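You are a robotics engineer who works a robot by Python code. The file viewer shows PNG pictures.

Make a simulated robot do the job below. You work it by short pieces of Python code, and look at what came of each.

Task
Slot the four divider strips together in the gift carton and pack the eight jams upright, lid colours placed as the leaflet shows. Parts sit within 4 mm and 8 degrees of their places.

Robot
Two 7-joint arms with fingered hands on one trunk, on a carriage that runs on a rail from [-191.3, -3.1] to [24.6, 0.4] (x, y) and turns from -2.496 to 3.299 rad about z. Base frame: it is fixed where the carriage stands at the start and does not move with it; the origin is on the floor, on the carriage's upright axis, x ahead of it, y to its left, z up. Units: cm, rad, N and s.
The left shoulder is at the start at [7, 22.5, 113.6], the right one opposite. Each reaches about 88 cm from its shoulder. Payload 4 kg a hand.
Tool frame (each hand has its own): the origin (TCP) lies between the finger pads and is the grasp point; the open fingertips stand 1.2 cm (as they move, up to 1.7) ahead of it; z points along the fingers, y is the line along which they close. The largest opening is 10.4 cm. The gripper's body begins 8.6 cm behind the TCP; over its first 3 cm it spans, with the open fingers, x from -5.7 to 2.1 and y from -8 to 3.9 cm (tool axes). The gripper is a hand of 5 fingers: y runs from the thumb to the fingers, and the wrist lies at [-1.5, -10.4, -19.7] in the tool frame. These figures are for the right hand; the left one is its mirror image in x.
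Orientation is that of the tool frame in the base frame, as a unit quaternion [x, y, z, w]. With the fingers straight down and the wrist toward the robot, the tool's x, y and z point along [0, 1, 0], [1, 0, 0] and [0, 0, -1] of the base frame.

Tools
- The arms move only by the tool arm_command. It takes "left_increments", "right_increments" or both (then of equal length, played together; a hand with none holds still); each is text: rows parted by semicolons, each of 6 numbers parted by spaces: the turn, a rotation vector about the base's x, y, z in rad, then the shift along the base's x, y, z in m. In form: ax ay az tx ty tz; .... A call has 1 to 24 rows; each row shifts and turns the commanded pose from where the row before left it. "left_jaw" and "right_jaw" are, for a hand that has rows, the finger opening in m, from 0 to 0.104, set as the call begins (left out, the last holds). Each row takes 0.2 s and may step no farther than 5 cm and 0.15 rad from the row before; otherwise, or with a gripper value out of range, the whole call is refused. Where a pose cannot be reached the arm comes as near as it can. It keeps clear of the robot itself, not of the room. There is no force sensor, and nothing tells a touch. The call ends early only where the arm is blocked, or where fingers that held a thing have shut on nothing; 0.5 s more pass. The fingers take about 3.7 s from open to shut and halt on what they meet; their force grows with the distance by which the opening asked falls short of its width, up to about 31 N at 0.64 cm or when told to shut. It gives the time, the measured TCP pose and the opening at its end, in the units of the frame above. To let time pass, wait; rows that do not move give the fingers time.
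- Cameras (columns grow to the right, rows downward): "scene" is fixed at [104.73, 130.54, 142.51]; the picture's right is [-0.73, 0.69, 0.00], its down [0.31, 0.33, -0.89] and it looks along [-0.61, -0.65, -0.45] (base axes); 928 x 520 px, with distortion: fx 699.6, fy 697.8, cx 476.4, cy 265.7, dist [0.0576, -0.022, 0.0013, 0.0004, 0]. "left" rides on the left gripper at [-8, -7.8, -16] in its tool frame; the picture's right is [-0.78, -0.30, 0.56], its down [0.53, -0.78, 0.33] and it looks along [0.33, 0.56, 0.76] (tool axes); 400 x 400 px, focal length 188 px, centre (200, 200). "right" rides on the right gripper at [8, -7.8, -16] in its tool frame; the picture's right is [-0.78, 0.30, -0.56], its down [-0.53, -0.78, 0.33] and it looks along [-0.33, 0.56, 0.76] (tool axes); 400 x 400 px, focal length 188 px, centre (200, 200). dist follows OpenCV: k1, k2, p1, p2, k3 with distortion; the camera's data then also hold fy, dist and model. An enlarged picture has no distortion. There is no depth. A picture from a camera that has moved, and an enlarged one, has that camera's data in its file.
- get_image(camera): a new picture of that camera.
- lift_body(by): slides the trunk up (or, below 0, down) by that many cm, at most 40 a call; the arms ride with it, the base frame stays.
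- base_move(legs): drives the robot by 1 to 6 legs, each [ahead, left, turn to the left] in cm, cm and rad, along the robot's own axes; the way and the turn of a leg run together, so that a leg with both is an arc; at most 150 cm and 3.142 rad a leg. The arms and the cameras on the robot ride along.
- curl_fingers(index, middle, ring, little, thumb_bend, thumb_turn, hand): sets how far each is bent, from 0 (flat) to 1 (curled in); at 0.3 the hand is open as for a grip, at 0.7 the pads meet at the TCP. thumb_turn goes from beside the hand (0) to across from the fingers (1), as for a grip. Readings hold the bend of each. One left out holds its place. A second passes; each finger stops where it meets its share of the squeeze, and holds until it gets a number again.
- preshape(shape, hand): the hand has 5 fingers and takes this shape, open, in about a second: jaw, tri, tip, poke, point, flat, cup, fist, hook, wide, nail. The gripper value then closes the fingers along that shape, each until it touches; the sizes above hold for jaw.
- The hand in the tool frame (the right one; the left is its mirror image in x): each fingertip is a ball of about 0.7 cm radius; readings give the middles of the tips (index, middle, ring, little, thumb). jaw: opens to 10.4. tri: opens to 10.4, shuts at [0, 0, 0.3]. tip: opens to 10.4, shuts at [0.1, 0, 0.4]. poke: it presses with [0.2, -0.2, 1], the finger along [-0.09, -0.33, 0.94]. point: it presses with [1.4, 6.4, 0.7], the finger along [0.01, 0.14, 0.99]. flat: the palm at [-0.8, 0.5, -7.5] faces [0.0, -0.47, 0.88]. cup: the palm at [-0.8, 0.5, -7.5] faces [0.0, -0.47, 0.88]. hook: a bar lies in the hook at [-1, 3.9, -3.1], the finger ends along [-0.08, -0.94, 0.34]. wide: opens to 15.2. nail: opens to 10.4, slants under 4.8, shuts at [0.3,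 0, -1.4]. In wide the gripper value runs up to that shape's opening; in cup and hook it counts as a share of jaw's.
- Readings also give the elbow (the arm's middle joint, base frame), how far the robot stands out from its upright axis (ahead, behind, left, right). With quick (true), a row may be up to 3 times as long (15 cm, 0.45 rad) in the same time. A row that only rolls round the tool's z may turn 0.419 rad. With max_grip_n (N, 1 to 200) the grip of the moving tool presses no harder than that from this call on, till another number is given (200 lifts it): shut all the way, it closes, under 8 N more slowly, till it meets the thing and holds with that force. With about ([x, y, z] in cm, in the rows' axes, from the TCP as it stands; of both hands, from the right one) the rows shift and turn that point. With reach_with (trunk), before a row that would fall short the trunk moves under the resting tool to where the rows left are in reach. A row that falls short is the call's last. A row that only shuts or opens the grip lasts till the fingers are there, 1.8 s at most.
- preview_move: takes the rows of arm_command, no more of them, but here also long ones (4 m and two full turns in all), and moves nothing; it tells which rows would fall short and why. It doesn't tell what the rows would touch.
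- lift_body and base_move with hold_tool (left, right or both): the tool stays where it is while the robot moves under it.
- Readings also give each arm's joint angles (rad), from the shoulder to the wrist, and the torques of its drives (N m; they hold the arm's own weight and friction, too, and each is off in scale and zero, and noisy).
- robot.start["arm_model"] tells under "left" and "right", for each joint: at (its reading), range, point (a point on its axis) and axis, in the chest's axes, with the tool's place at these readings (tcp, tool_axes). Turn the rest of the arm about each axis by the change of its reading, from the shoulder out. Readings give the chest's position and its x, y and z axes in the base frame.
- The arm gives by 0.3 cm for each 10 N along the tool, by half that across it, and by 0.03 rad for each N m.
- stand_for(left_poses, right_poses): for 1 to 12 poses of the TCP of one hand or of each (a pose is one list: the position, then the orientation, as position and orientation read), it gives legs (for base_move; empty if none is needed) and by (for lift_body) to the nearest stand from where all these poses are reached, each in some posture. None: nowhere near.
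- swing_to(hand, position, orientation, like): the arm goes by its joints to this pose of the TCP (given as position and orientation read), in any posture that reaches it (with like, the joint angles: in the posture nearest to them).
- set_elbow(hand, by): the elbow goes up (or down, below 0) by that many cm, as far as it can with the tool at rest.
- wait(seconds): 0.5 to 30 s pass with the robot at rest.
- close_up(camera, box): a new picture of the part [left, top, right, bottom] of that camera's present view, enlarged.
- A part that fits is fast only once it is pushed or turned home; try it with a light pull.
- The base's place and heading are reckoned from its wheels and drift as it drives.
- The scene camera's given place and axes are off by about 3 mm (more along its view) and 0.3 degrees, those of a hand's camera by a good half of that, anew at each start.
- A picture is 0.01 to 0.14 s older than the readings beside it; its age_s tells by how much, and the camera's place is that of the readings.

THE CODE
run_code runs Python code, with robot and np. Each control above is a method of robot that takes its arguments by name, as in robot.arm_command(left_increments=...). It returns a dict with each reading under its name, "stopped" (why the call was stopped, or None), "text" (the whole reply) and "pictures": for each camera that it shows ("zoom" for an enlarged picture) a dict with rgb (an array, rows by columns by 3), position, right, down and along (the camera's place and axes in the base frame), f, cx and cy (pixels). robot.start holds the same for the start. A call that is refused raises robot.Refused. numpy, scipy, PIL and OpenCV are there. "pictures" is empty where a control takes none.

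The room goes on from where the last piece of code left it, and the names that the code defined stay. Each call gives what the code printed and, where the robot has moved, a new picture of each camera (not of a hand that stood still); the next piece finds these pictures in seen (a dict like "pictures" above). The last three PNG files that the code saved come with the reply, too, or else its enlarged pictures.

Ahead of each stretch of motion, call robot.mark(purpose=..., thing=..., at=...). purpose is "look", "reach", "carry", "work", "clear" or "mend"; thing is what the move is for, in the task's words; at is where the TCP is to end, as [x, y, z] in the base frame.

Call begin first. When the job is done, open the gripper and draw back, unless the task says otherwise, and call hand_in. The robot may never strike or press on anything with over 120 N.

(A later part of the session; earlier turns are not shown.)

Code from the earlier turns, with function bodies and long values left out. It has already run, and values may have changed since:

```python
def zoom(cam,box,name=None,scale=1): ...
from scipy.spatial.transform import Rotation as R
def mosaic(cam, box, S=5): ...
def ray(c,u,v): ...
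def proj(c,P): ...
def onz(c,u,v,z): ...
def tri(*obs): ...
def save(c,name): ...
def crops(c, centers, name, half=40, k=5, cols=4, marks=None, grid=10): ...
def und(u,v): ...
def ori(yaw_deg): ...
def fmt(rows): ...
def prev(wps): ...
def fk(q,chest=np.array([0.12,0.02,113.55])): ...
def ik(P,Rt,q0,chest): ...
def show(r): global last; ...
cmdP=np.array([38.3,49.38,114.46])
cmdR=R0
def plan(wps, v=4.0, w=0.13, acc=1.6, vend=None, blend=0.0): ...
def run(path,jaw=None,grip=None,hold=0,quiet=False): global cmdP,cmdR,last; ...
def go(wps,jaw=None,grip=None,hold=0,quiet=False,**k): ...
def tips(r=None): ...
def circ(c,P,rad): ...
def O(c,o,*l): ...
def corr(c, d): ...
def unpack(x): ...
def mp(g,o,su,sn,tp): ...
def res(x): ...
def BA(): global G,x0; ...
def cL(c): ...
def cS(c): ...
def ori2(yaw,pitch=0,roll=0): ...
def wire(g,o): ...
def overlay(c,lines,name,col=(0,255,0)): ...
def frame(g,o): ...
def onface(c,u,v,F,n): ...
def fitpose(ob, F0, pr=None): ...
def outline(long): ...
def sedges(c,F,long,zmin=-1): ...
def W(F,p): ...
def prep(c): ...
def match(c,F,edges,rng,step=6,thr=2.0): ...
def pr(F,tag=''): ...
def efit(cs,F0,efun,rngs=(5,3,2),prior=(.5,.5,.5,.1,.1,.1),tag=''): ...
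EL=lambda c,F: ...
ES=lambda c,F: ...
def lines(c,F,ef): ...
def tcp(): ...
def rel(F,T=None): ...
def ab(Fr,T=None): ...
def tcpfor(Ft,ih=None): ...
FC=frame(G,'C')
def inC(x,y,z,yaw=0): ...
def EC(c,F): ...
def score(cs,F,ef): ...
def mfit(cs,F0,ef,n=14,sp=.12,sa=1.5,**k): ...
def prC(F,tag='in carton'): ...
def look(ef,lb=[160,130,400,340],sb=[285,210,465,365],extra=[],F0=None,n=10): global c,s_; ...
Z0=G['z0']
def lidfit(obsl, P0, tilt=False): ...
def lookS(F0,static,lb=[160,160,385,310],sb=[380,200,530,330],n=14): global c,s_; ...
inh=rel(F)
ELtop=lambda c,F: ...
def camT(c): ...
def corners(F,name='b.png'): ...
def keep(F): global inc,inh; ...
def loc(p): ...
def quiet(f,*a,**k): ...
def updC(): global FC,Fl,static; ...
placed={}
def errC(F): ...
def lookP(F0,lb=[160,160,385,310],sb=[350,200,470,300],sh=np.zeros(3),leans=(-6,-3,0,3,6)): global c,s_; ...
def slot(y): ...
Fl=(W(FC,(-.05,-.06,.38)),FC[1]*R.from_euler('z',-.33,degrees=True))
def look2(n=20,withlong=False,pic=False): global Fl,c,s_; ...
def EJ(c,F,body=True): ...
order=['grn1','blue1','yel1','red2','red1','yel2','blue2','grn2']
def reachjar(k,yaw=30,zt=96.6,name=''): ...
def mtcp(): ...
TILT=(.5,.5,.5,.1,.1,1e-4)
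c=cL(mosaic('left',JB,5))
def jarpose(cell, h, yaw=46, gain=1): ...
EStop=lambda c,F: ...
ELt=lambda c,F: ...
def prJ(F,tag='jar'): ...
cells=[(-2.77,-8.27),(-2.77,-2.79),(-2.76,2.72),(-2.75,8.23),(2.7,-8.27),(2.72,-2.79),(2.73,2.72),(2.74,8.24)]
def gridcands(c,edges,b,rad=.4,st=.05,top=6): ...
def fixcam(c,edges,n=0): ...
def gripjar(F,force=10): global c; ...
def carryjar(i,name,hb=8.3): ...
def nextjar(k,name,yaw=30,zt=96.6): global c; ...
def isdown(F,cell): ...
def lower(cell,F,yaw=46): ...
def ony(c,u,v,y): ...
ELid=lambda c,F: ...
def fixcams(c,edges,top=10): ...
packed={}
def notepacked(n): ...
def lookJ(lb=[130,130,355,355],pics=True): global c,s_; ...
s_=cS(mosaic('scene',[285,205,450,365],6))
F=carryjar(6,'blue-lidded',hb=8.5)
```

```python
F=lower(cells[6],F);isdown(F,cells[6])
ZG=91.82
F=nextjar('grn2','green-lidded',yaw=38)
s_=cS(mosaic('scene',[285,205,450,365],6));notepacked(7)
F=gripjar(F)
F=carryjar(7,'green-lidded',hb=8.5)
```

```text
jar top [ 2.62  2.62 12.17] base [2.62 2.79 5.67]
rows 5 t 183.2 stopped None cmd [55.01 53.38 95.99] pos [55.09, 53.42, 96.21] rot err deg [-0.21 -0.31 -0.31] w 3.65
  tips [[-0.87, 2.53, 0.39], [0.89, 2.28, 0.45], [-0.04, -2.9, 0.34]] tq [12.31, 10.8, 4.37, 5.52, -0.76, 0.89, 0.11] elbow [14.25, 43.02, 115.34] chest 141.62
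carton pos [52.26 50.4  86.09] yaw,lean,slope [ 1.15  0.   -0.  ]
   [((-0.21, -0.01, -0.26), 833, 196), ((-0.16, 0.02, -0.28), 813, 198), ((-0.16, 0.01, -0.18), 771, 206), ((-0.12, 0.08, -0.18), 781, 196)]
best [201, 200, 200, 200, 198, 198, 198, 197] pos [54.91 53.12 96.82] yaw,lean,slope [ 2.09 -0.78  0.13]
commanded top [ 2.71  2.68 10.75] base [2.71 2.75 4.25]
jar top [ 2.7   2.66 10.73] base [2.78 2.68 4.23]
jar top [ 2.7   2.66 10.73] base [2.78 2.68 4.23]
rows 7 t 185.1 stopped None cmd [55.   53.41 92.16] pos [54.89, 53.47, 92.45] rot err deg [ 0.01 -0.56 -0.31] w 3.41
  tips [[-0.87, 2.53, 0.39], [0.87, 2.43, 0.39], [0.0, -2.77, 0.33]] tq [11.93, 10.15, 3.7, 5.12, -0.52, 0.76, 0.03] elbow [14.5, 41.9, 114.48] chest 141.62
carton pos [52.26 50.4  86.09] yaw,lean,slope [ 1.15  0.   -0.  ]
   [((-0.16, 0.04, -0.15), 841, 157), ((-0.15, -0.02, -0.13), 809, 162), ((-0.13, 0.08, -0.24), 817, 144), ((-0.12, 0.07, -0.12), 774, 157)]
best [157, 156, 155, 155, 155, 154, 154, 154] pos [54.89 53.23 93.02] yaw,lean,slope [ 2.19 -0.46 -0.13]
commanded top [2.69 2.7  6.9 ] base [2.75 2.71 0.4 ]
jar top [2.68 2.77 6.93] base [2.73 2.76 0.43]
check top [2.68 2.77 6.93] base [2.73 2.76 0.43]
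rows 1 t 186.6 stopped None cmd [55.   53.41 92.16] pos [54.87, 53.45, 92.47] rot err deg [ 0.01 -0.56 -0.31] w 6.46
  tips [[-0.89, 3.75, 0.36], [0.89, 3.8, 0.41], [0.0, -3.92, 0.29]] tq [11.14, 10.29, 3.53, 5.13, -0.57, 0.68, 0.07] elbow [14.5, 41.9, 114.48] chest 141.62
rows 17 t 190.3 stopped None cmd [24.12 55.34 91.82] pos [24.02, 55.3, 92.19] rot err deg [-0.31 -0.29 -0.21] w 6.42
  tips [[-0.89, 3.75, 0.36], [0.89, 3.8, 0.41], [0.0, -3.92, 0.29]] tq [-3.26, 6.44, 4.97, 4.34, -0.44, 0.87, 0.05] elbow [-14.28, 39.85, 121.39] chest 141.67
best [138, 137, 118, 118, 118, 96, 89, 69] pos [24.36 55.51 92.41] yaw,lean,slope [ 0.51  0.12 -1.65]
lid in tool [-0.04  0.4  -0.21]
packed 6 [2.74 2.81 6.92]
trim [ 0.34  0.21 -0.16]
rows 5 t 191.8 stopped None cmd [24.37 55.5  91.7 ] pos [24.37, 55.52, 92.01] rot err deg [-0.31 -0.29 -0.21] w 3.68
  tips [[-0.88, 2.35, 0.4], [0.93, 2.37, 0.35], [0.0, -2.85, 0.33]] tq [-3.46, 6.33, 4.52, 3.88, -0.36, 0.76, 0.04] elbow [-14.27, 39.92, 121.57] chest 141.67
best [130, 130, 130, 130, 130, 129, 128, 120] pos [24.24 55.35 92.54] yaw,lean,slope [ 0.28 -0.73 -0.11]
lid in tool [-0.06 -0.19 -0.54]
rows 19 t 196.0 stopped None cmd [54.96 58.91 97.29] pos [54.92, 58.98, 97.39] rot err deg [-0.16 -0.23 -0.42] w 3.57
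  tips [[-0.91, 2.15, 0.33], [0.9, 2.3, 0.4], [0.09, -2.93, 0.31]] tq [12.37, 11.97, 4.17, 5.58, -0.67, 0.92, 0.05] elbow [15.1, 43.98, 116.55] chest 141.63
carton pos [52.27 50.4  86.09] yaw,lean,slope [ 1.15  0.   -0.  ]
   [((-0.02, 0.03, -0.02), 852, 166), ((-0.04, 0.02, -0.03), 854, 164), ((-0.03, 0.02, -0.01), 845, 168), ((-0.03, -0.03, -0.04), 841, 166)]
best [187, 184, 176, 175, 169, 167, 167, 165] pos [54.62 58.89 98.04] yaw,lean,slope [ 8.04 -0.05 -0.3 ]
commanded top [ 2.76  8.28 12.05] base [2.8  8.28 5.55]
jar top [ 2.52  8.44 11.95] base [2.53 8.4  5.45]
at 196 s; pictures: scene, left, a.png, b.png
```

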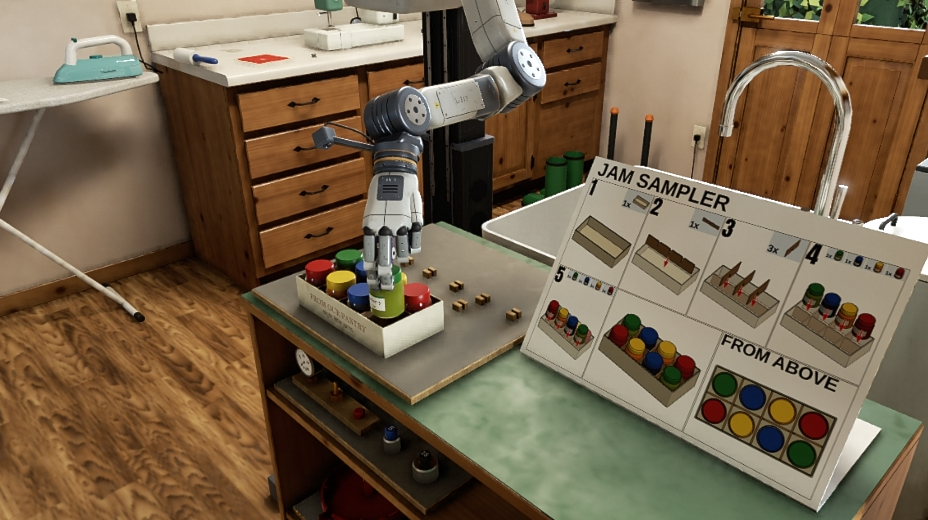

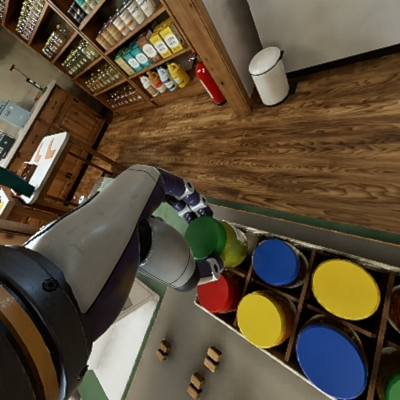

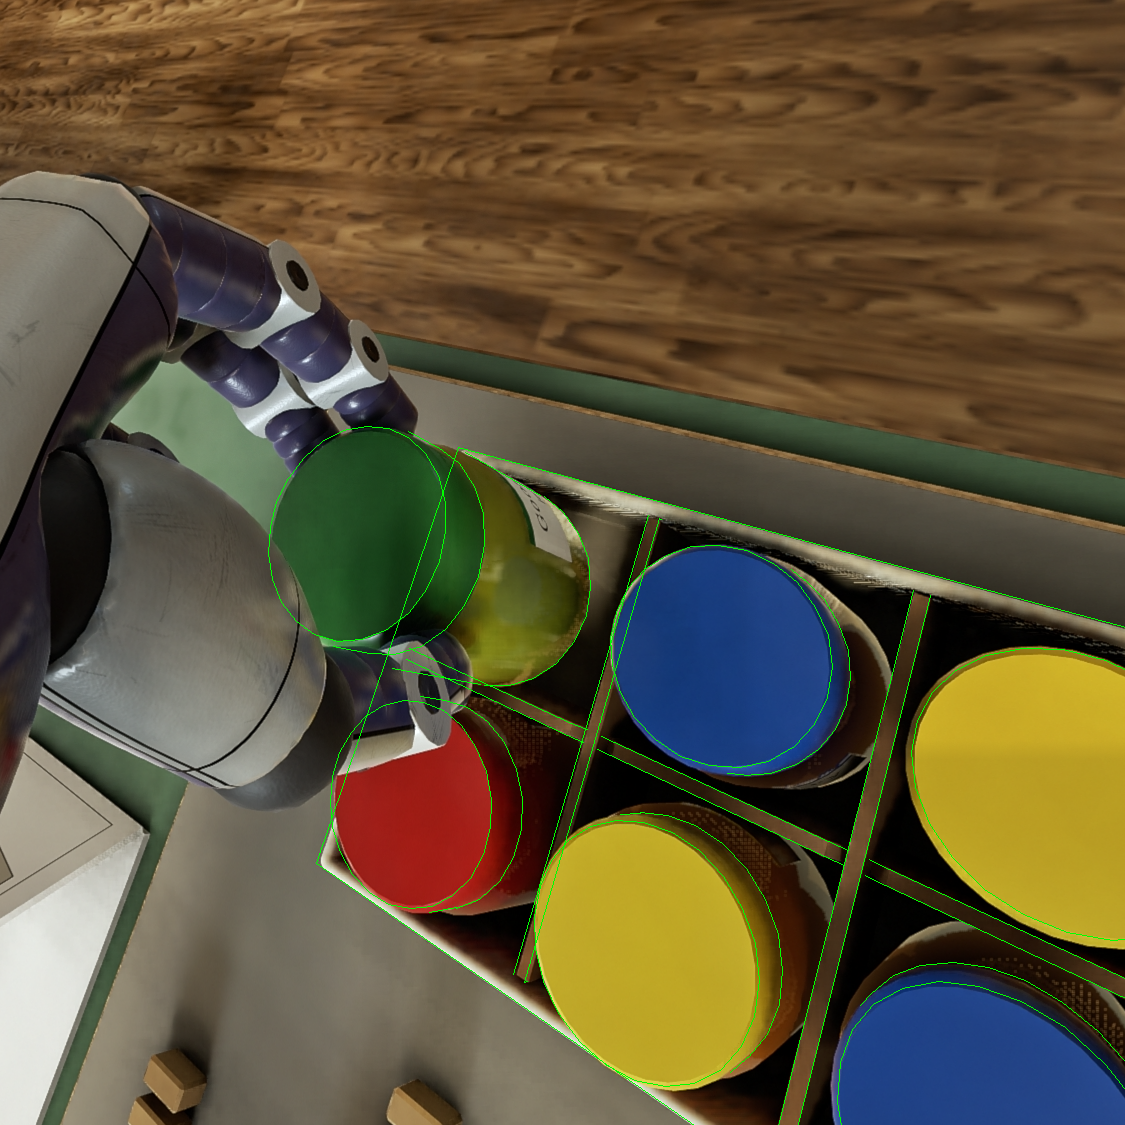

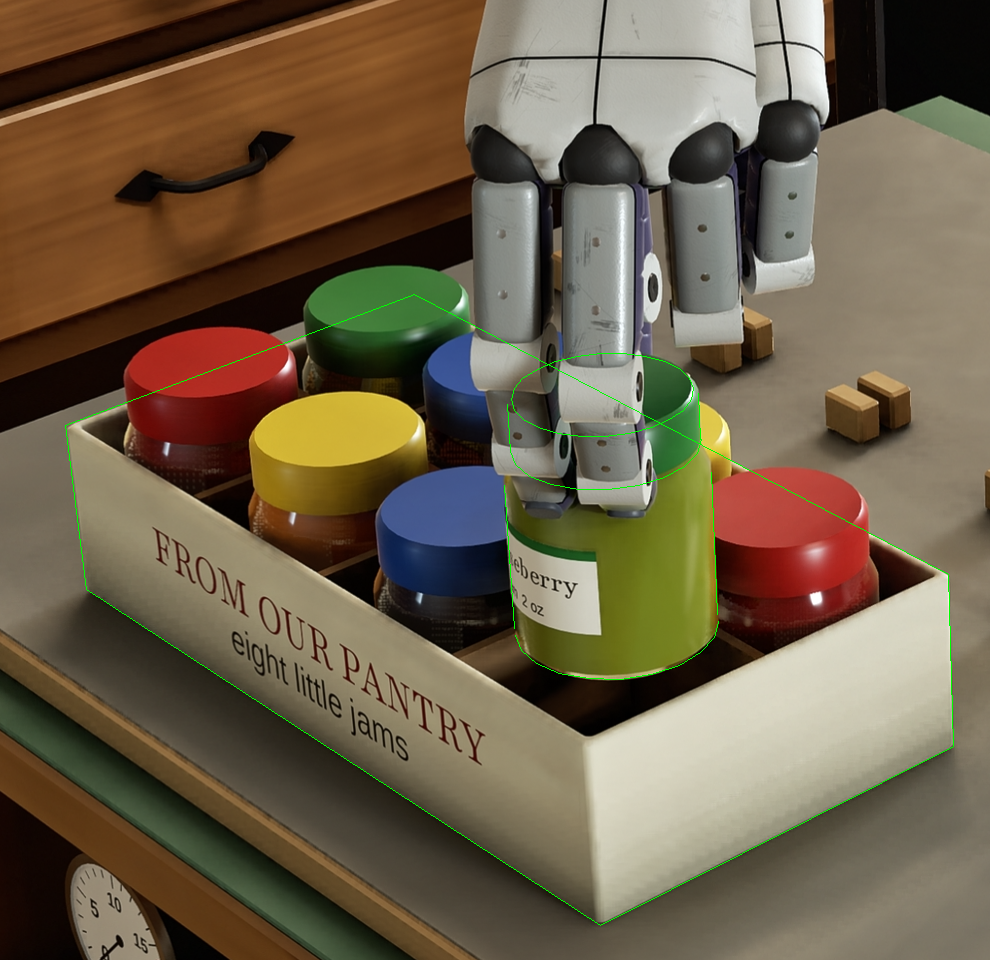

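```python
F=lower(cells[7],F);isdown(F,cells[7])
```

```text
jar top [ 2.52  8.44 11.95] base [2.53 8.4  5.45]
rows 5 t 197.5 stopped None cmd [55.14 58.79 96.09] pos [55.12, 58.94, 96.39] rot err deg [-0.3  -0.18 -0.42] w 3.57
  tips [[-0.91, 2.15, 0.33], [0.9, 2.3, 0.4], [0.09, -2.93, 0.31]] tq [12.28, 11.89, 4.16, 5.8, -0.6, 0.82, 0.09] elbow [15.47, 43.56, 116.48] chest 141.63
carton pos [52.27 50.4  86.09] yaw,lean,slope [ 1.16  0.   -0.  ]
   [((-0.15, 0.1, -0.19), 858, 212), ((-0.15, 0.1, -0.19), 858, 212), ((-0.14, 0.1, -0.2), 853, 212), ((-0.13, 0.1, -0.21), 849, 210)]
best [213, 213, 213, 213, 212, 212, 212, 212] pos [54.8  58.75 97.02] yaw,lean,slope [ 8.41 -0.23  0.02]
commanded top [ 2.7   8.31 10.75] base [2.7  8.3  4.25]
jar top [ 2.7   8.29 10.93] base [2.73 8.3  4.43]
jar top [ 2.7   8.29 10.93] base [2.73 8.3  4.43]
rows 7 t 199.2 stopped None cmd [55.16 58.75 92.06] pos [55.09, 58.83, 92.34] rot err deg [-0.27 -0.27 -0.42] w 3.57
  tips [[-0.91, 2.28, 0.47], [0.82, 2.25, 0.35], [-0.17, -2.9, 0.31]] tq [12.78, 11.49, 3.55, 5.61, -0.61, 0.95, 0.06] elbow [16.08, 42.47, 115.77] chest 141.63
carton pos [52.27 50.41 86.09] yaw,lean,slope [ 1.15  0.   -0.  ]
   [((-0.16, 0.15, -0.2), 908, 140), ((-0.16, 0.15, -0.2), 907, 140), ((-0.13, 0.09, -0.18), 842, 146), ((-0.23, 0.45, -0.17), 783, 129)]
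best [148, 145, 144, 142, 142, 140, 140, 139] pos [54.81 58.66 93.04] yaw,lean,slope [ 8.3  -0.19 -1.91]
commanded top [2.72 8.25 6.9 ] base [2.74 8.26 0.4 ]
jar top [2.71 8.2  6.95] base [2.75 7.99 0.45]
check top [2.71 8.2  6.95] base [2.75 7.99 0.45]
at 199 s; pictures: scene, left, a.png
```

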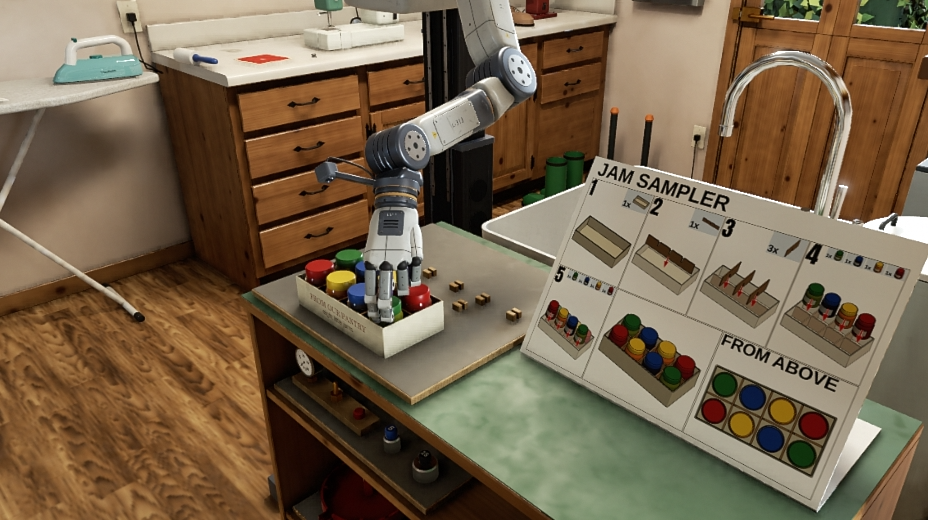

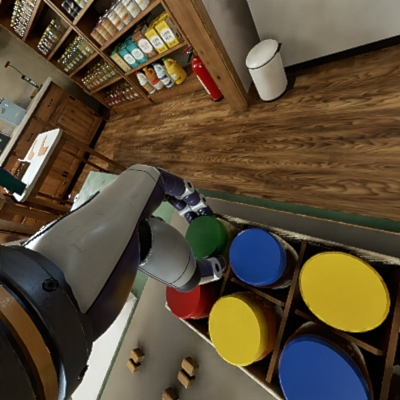

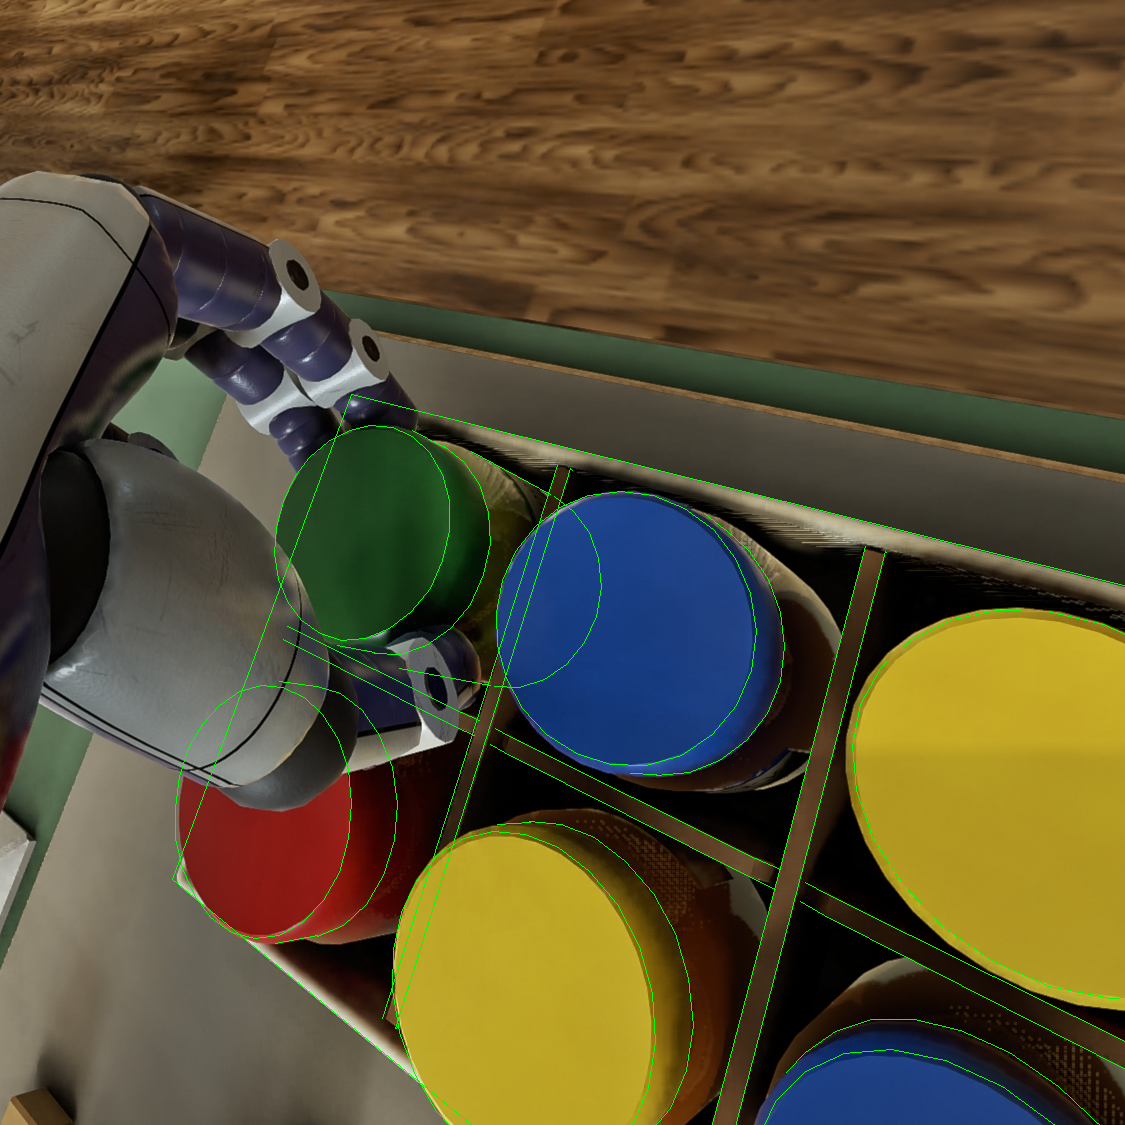

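```python
robot.mark(purpose='clear',thing='packed gift carton',at=[48,57,108])
r=run([],jaw=6.2,hold=1)
r=go([(cmdP*[1,1,0]+[0,0,99],cmdR),([48,57,108],ori2(40))],v=3,acc=.8,blend=3)
cr=cL(mosaic('left',[180,130,400,350],5));s_=cS(mosaic('scene',[285,230,455,365],6));updC();notepacked(8)
E=lines(cr,FC,EC)+lines(cr,Fl,ELt)+[l for k in placed for l in lines(cr,placed[k],EStop)]+[l for k in packed for l in lines(cr,packed[k],ELid)]
c=fixcams(cr,E)[0][1]
nom=[(x,y) for x in(-2.75,2.75) for y in(-8.25,-2.75,2.75,8.25)]
for i in range(8):
    Fi=quiet(mfit,[c,s_],packed[i],ELid,n=10,sp=.06,sa=.5,prior=TILT);t=FC[1].inv().apply(Fi[0]-FC[0])
    print(order[i],'off mm',((t[:2]-nom[i])*10).round(1),'top',t[2].round(2),'tilt',np.degrees(np.arccos(Fi[1].apply([0,0,1])[2])).round(1))
prC(Fl,'long');[prC(placed[k],k) for k in placed]
overlay(c,lines(c,FC,EC)+lines(c,Fl,ELt)+[l for k in placed for l in lines(c,placed[k],EStop)],'a.png');save(s_,'b.png')
```

```text
rows 1 t 200.7 stopped None cmd [55.16 58.75 92.06] pos [55.07, 58.83, 92.5] rot err deg [-0.32 -0.38 -0.42] w 6.27
  tips [[-0.92, 3.85, 0.42], [0.85, 3.93, 0.46], [0.02, -3.88, 0.29]] tq [11.51, 11.39, 3.43, 5.1, -0.48, 0.74, 0.07] elbow [15.99, 42.63, 115.26] chest 141.63
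rows 10 t 203.1 stopped None cmd [ 48.  57. 108.] pos [48.07, 57.02, 108.27] rot err deg [-0.29 -0.62 -0.31] w 6.27
  tips [[-0.92, 3.85, 0.42], [0.85, 3.93, 0.46], [0.02, -3.88, 0.29]] tq [8.13, 13.47, 5.03, 3.85, -0.43, 0.67, 0.01] elbow [8.3, 47.93, 118.84] chest 141.63
carton pos [52.27 50.41 86.09] yaw,lean,slope [ 1.14  0.   -0.  ]
packed 7 [2.74 8.1  6.92]
grn1 off mm [0.9 0.9] top 6.93 tilt 0.5
blue1 off mm [ 0.5 -0.4] top 6.95 tilt 0.7
yel1 off mm [-0.5 -0.2] top 6.93 tilt 0.5
red2 off mm [ 0.9 -0.3] top 6.91 tilt 0.6
red1 off mm [ 0.7 -0.4] top 6.92 tilt 1.0
yel2 off mm [-1.  -0.4] top 6.93 tilt 0.4
blue2 off mm [-0.   0.7] top 6.93 tilt 0.4
grn2 off mm [-0.1 -1.4] top 6.92 tilt 0.5
long [-0.05 -0.06  0.38] [-0.33  0.    0.  ]
S2 [-0.   -0.03  0.4 ] [89.6  0.   0. ]
S1 [-0.03 -5.55  0.4 ] [90.  0.  0.]
S3 [-0.    5.47  0.4 ] [90.3  0.   0. ]
at 203 s; pictures: scene, left, a.png, b.png
```

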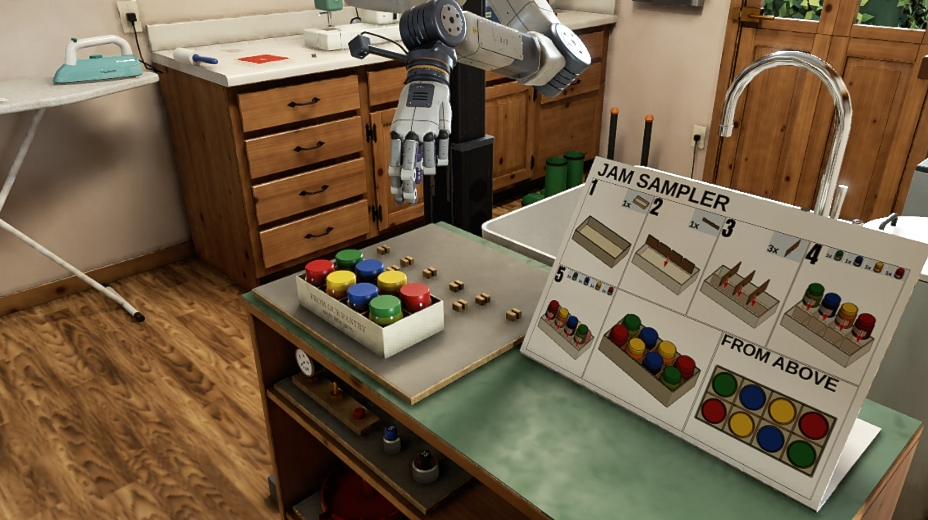

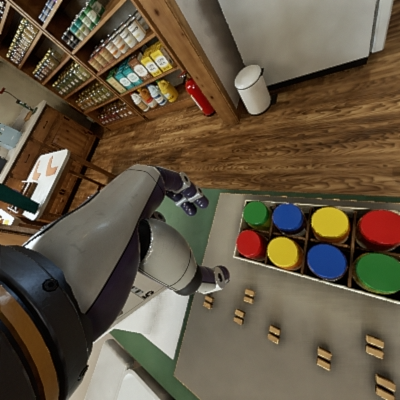

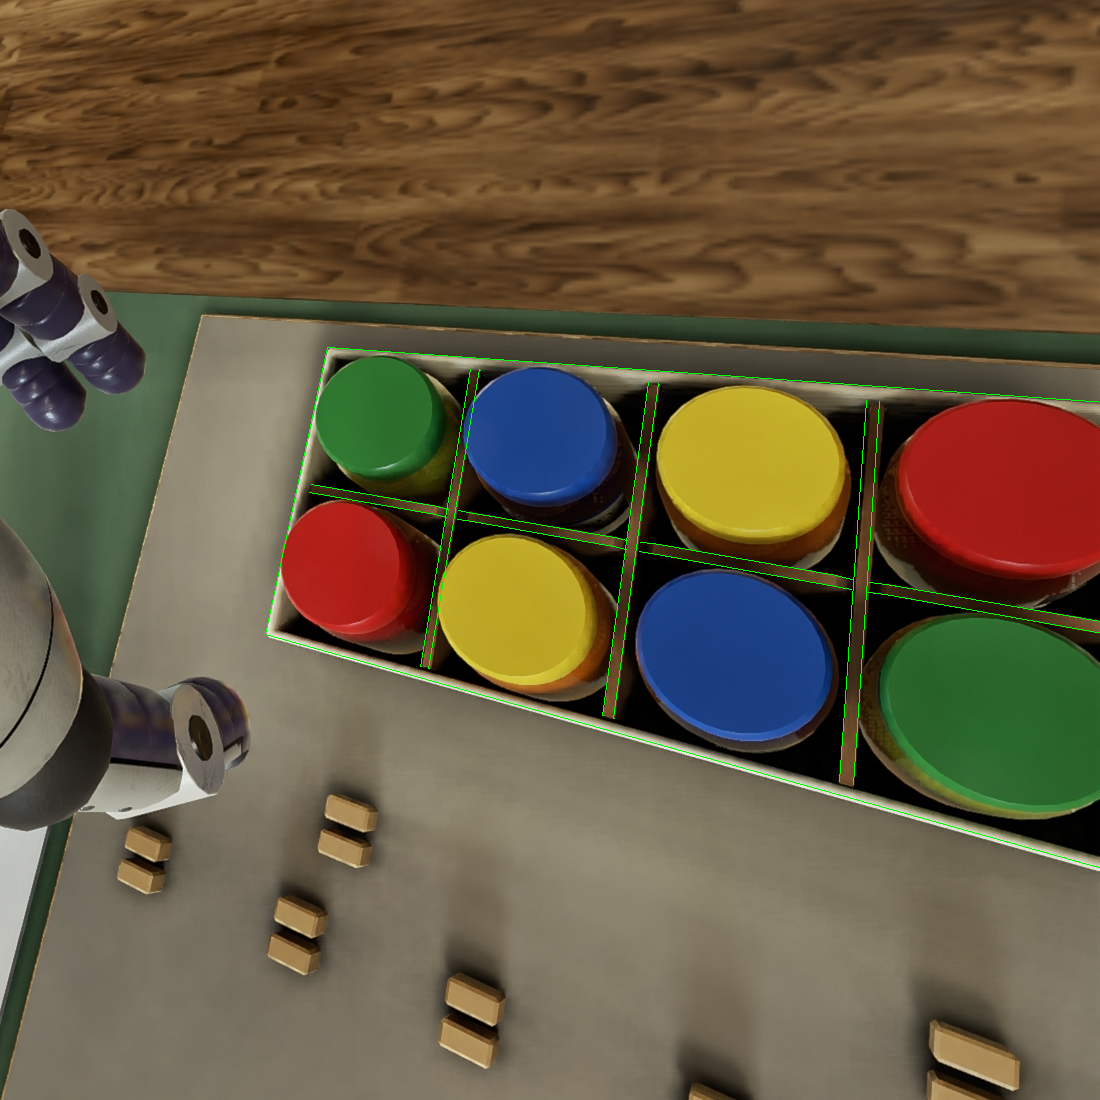

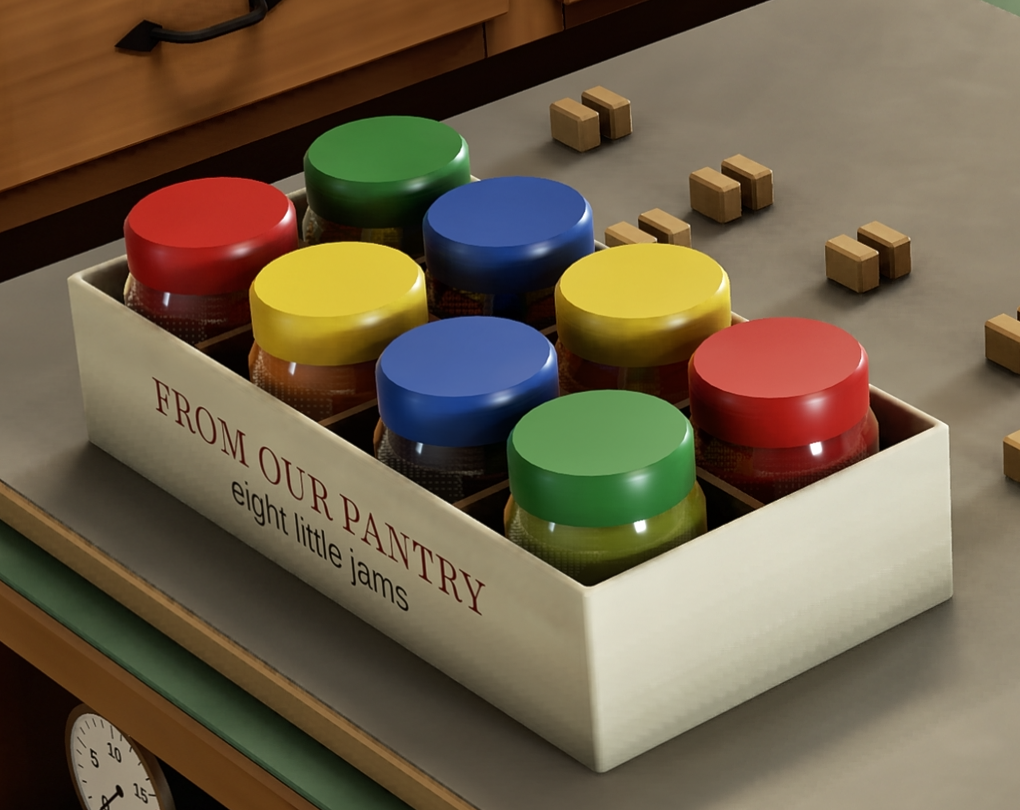

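Request:
hand_in()

```text
Handed in.
```

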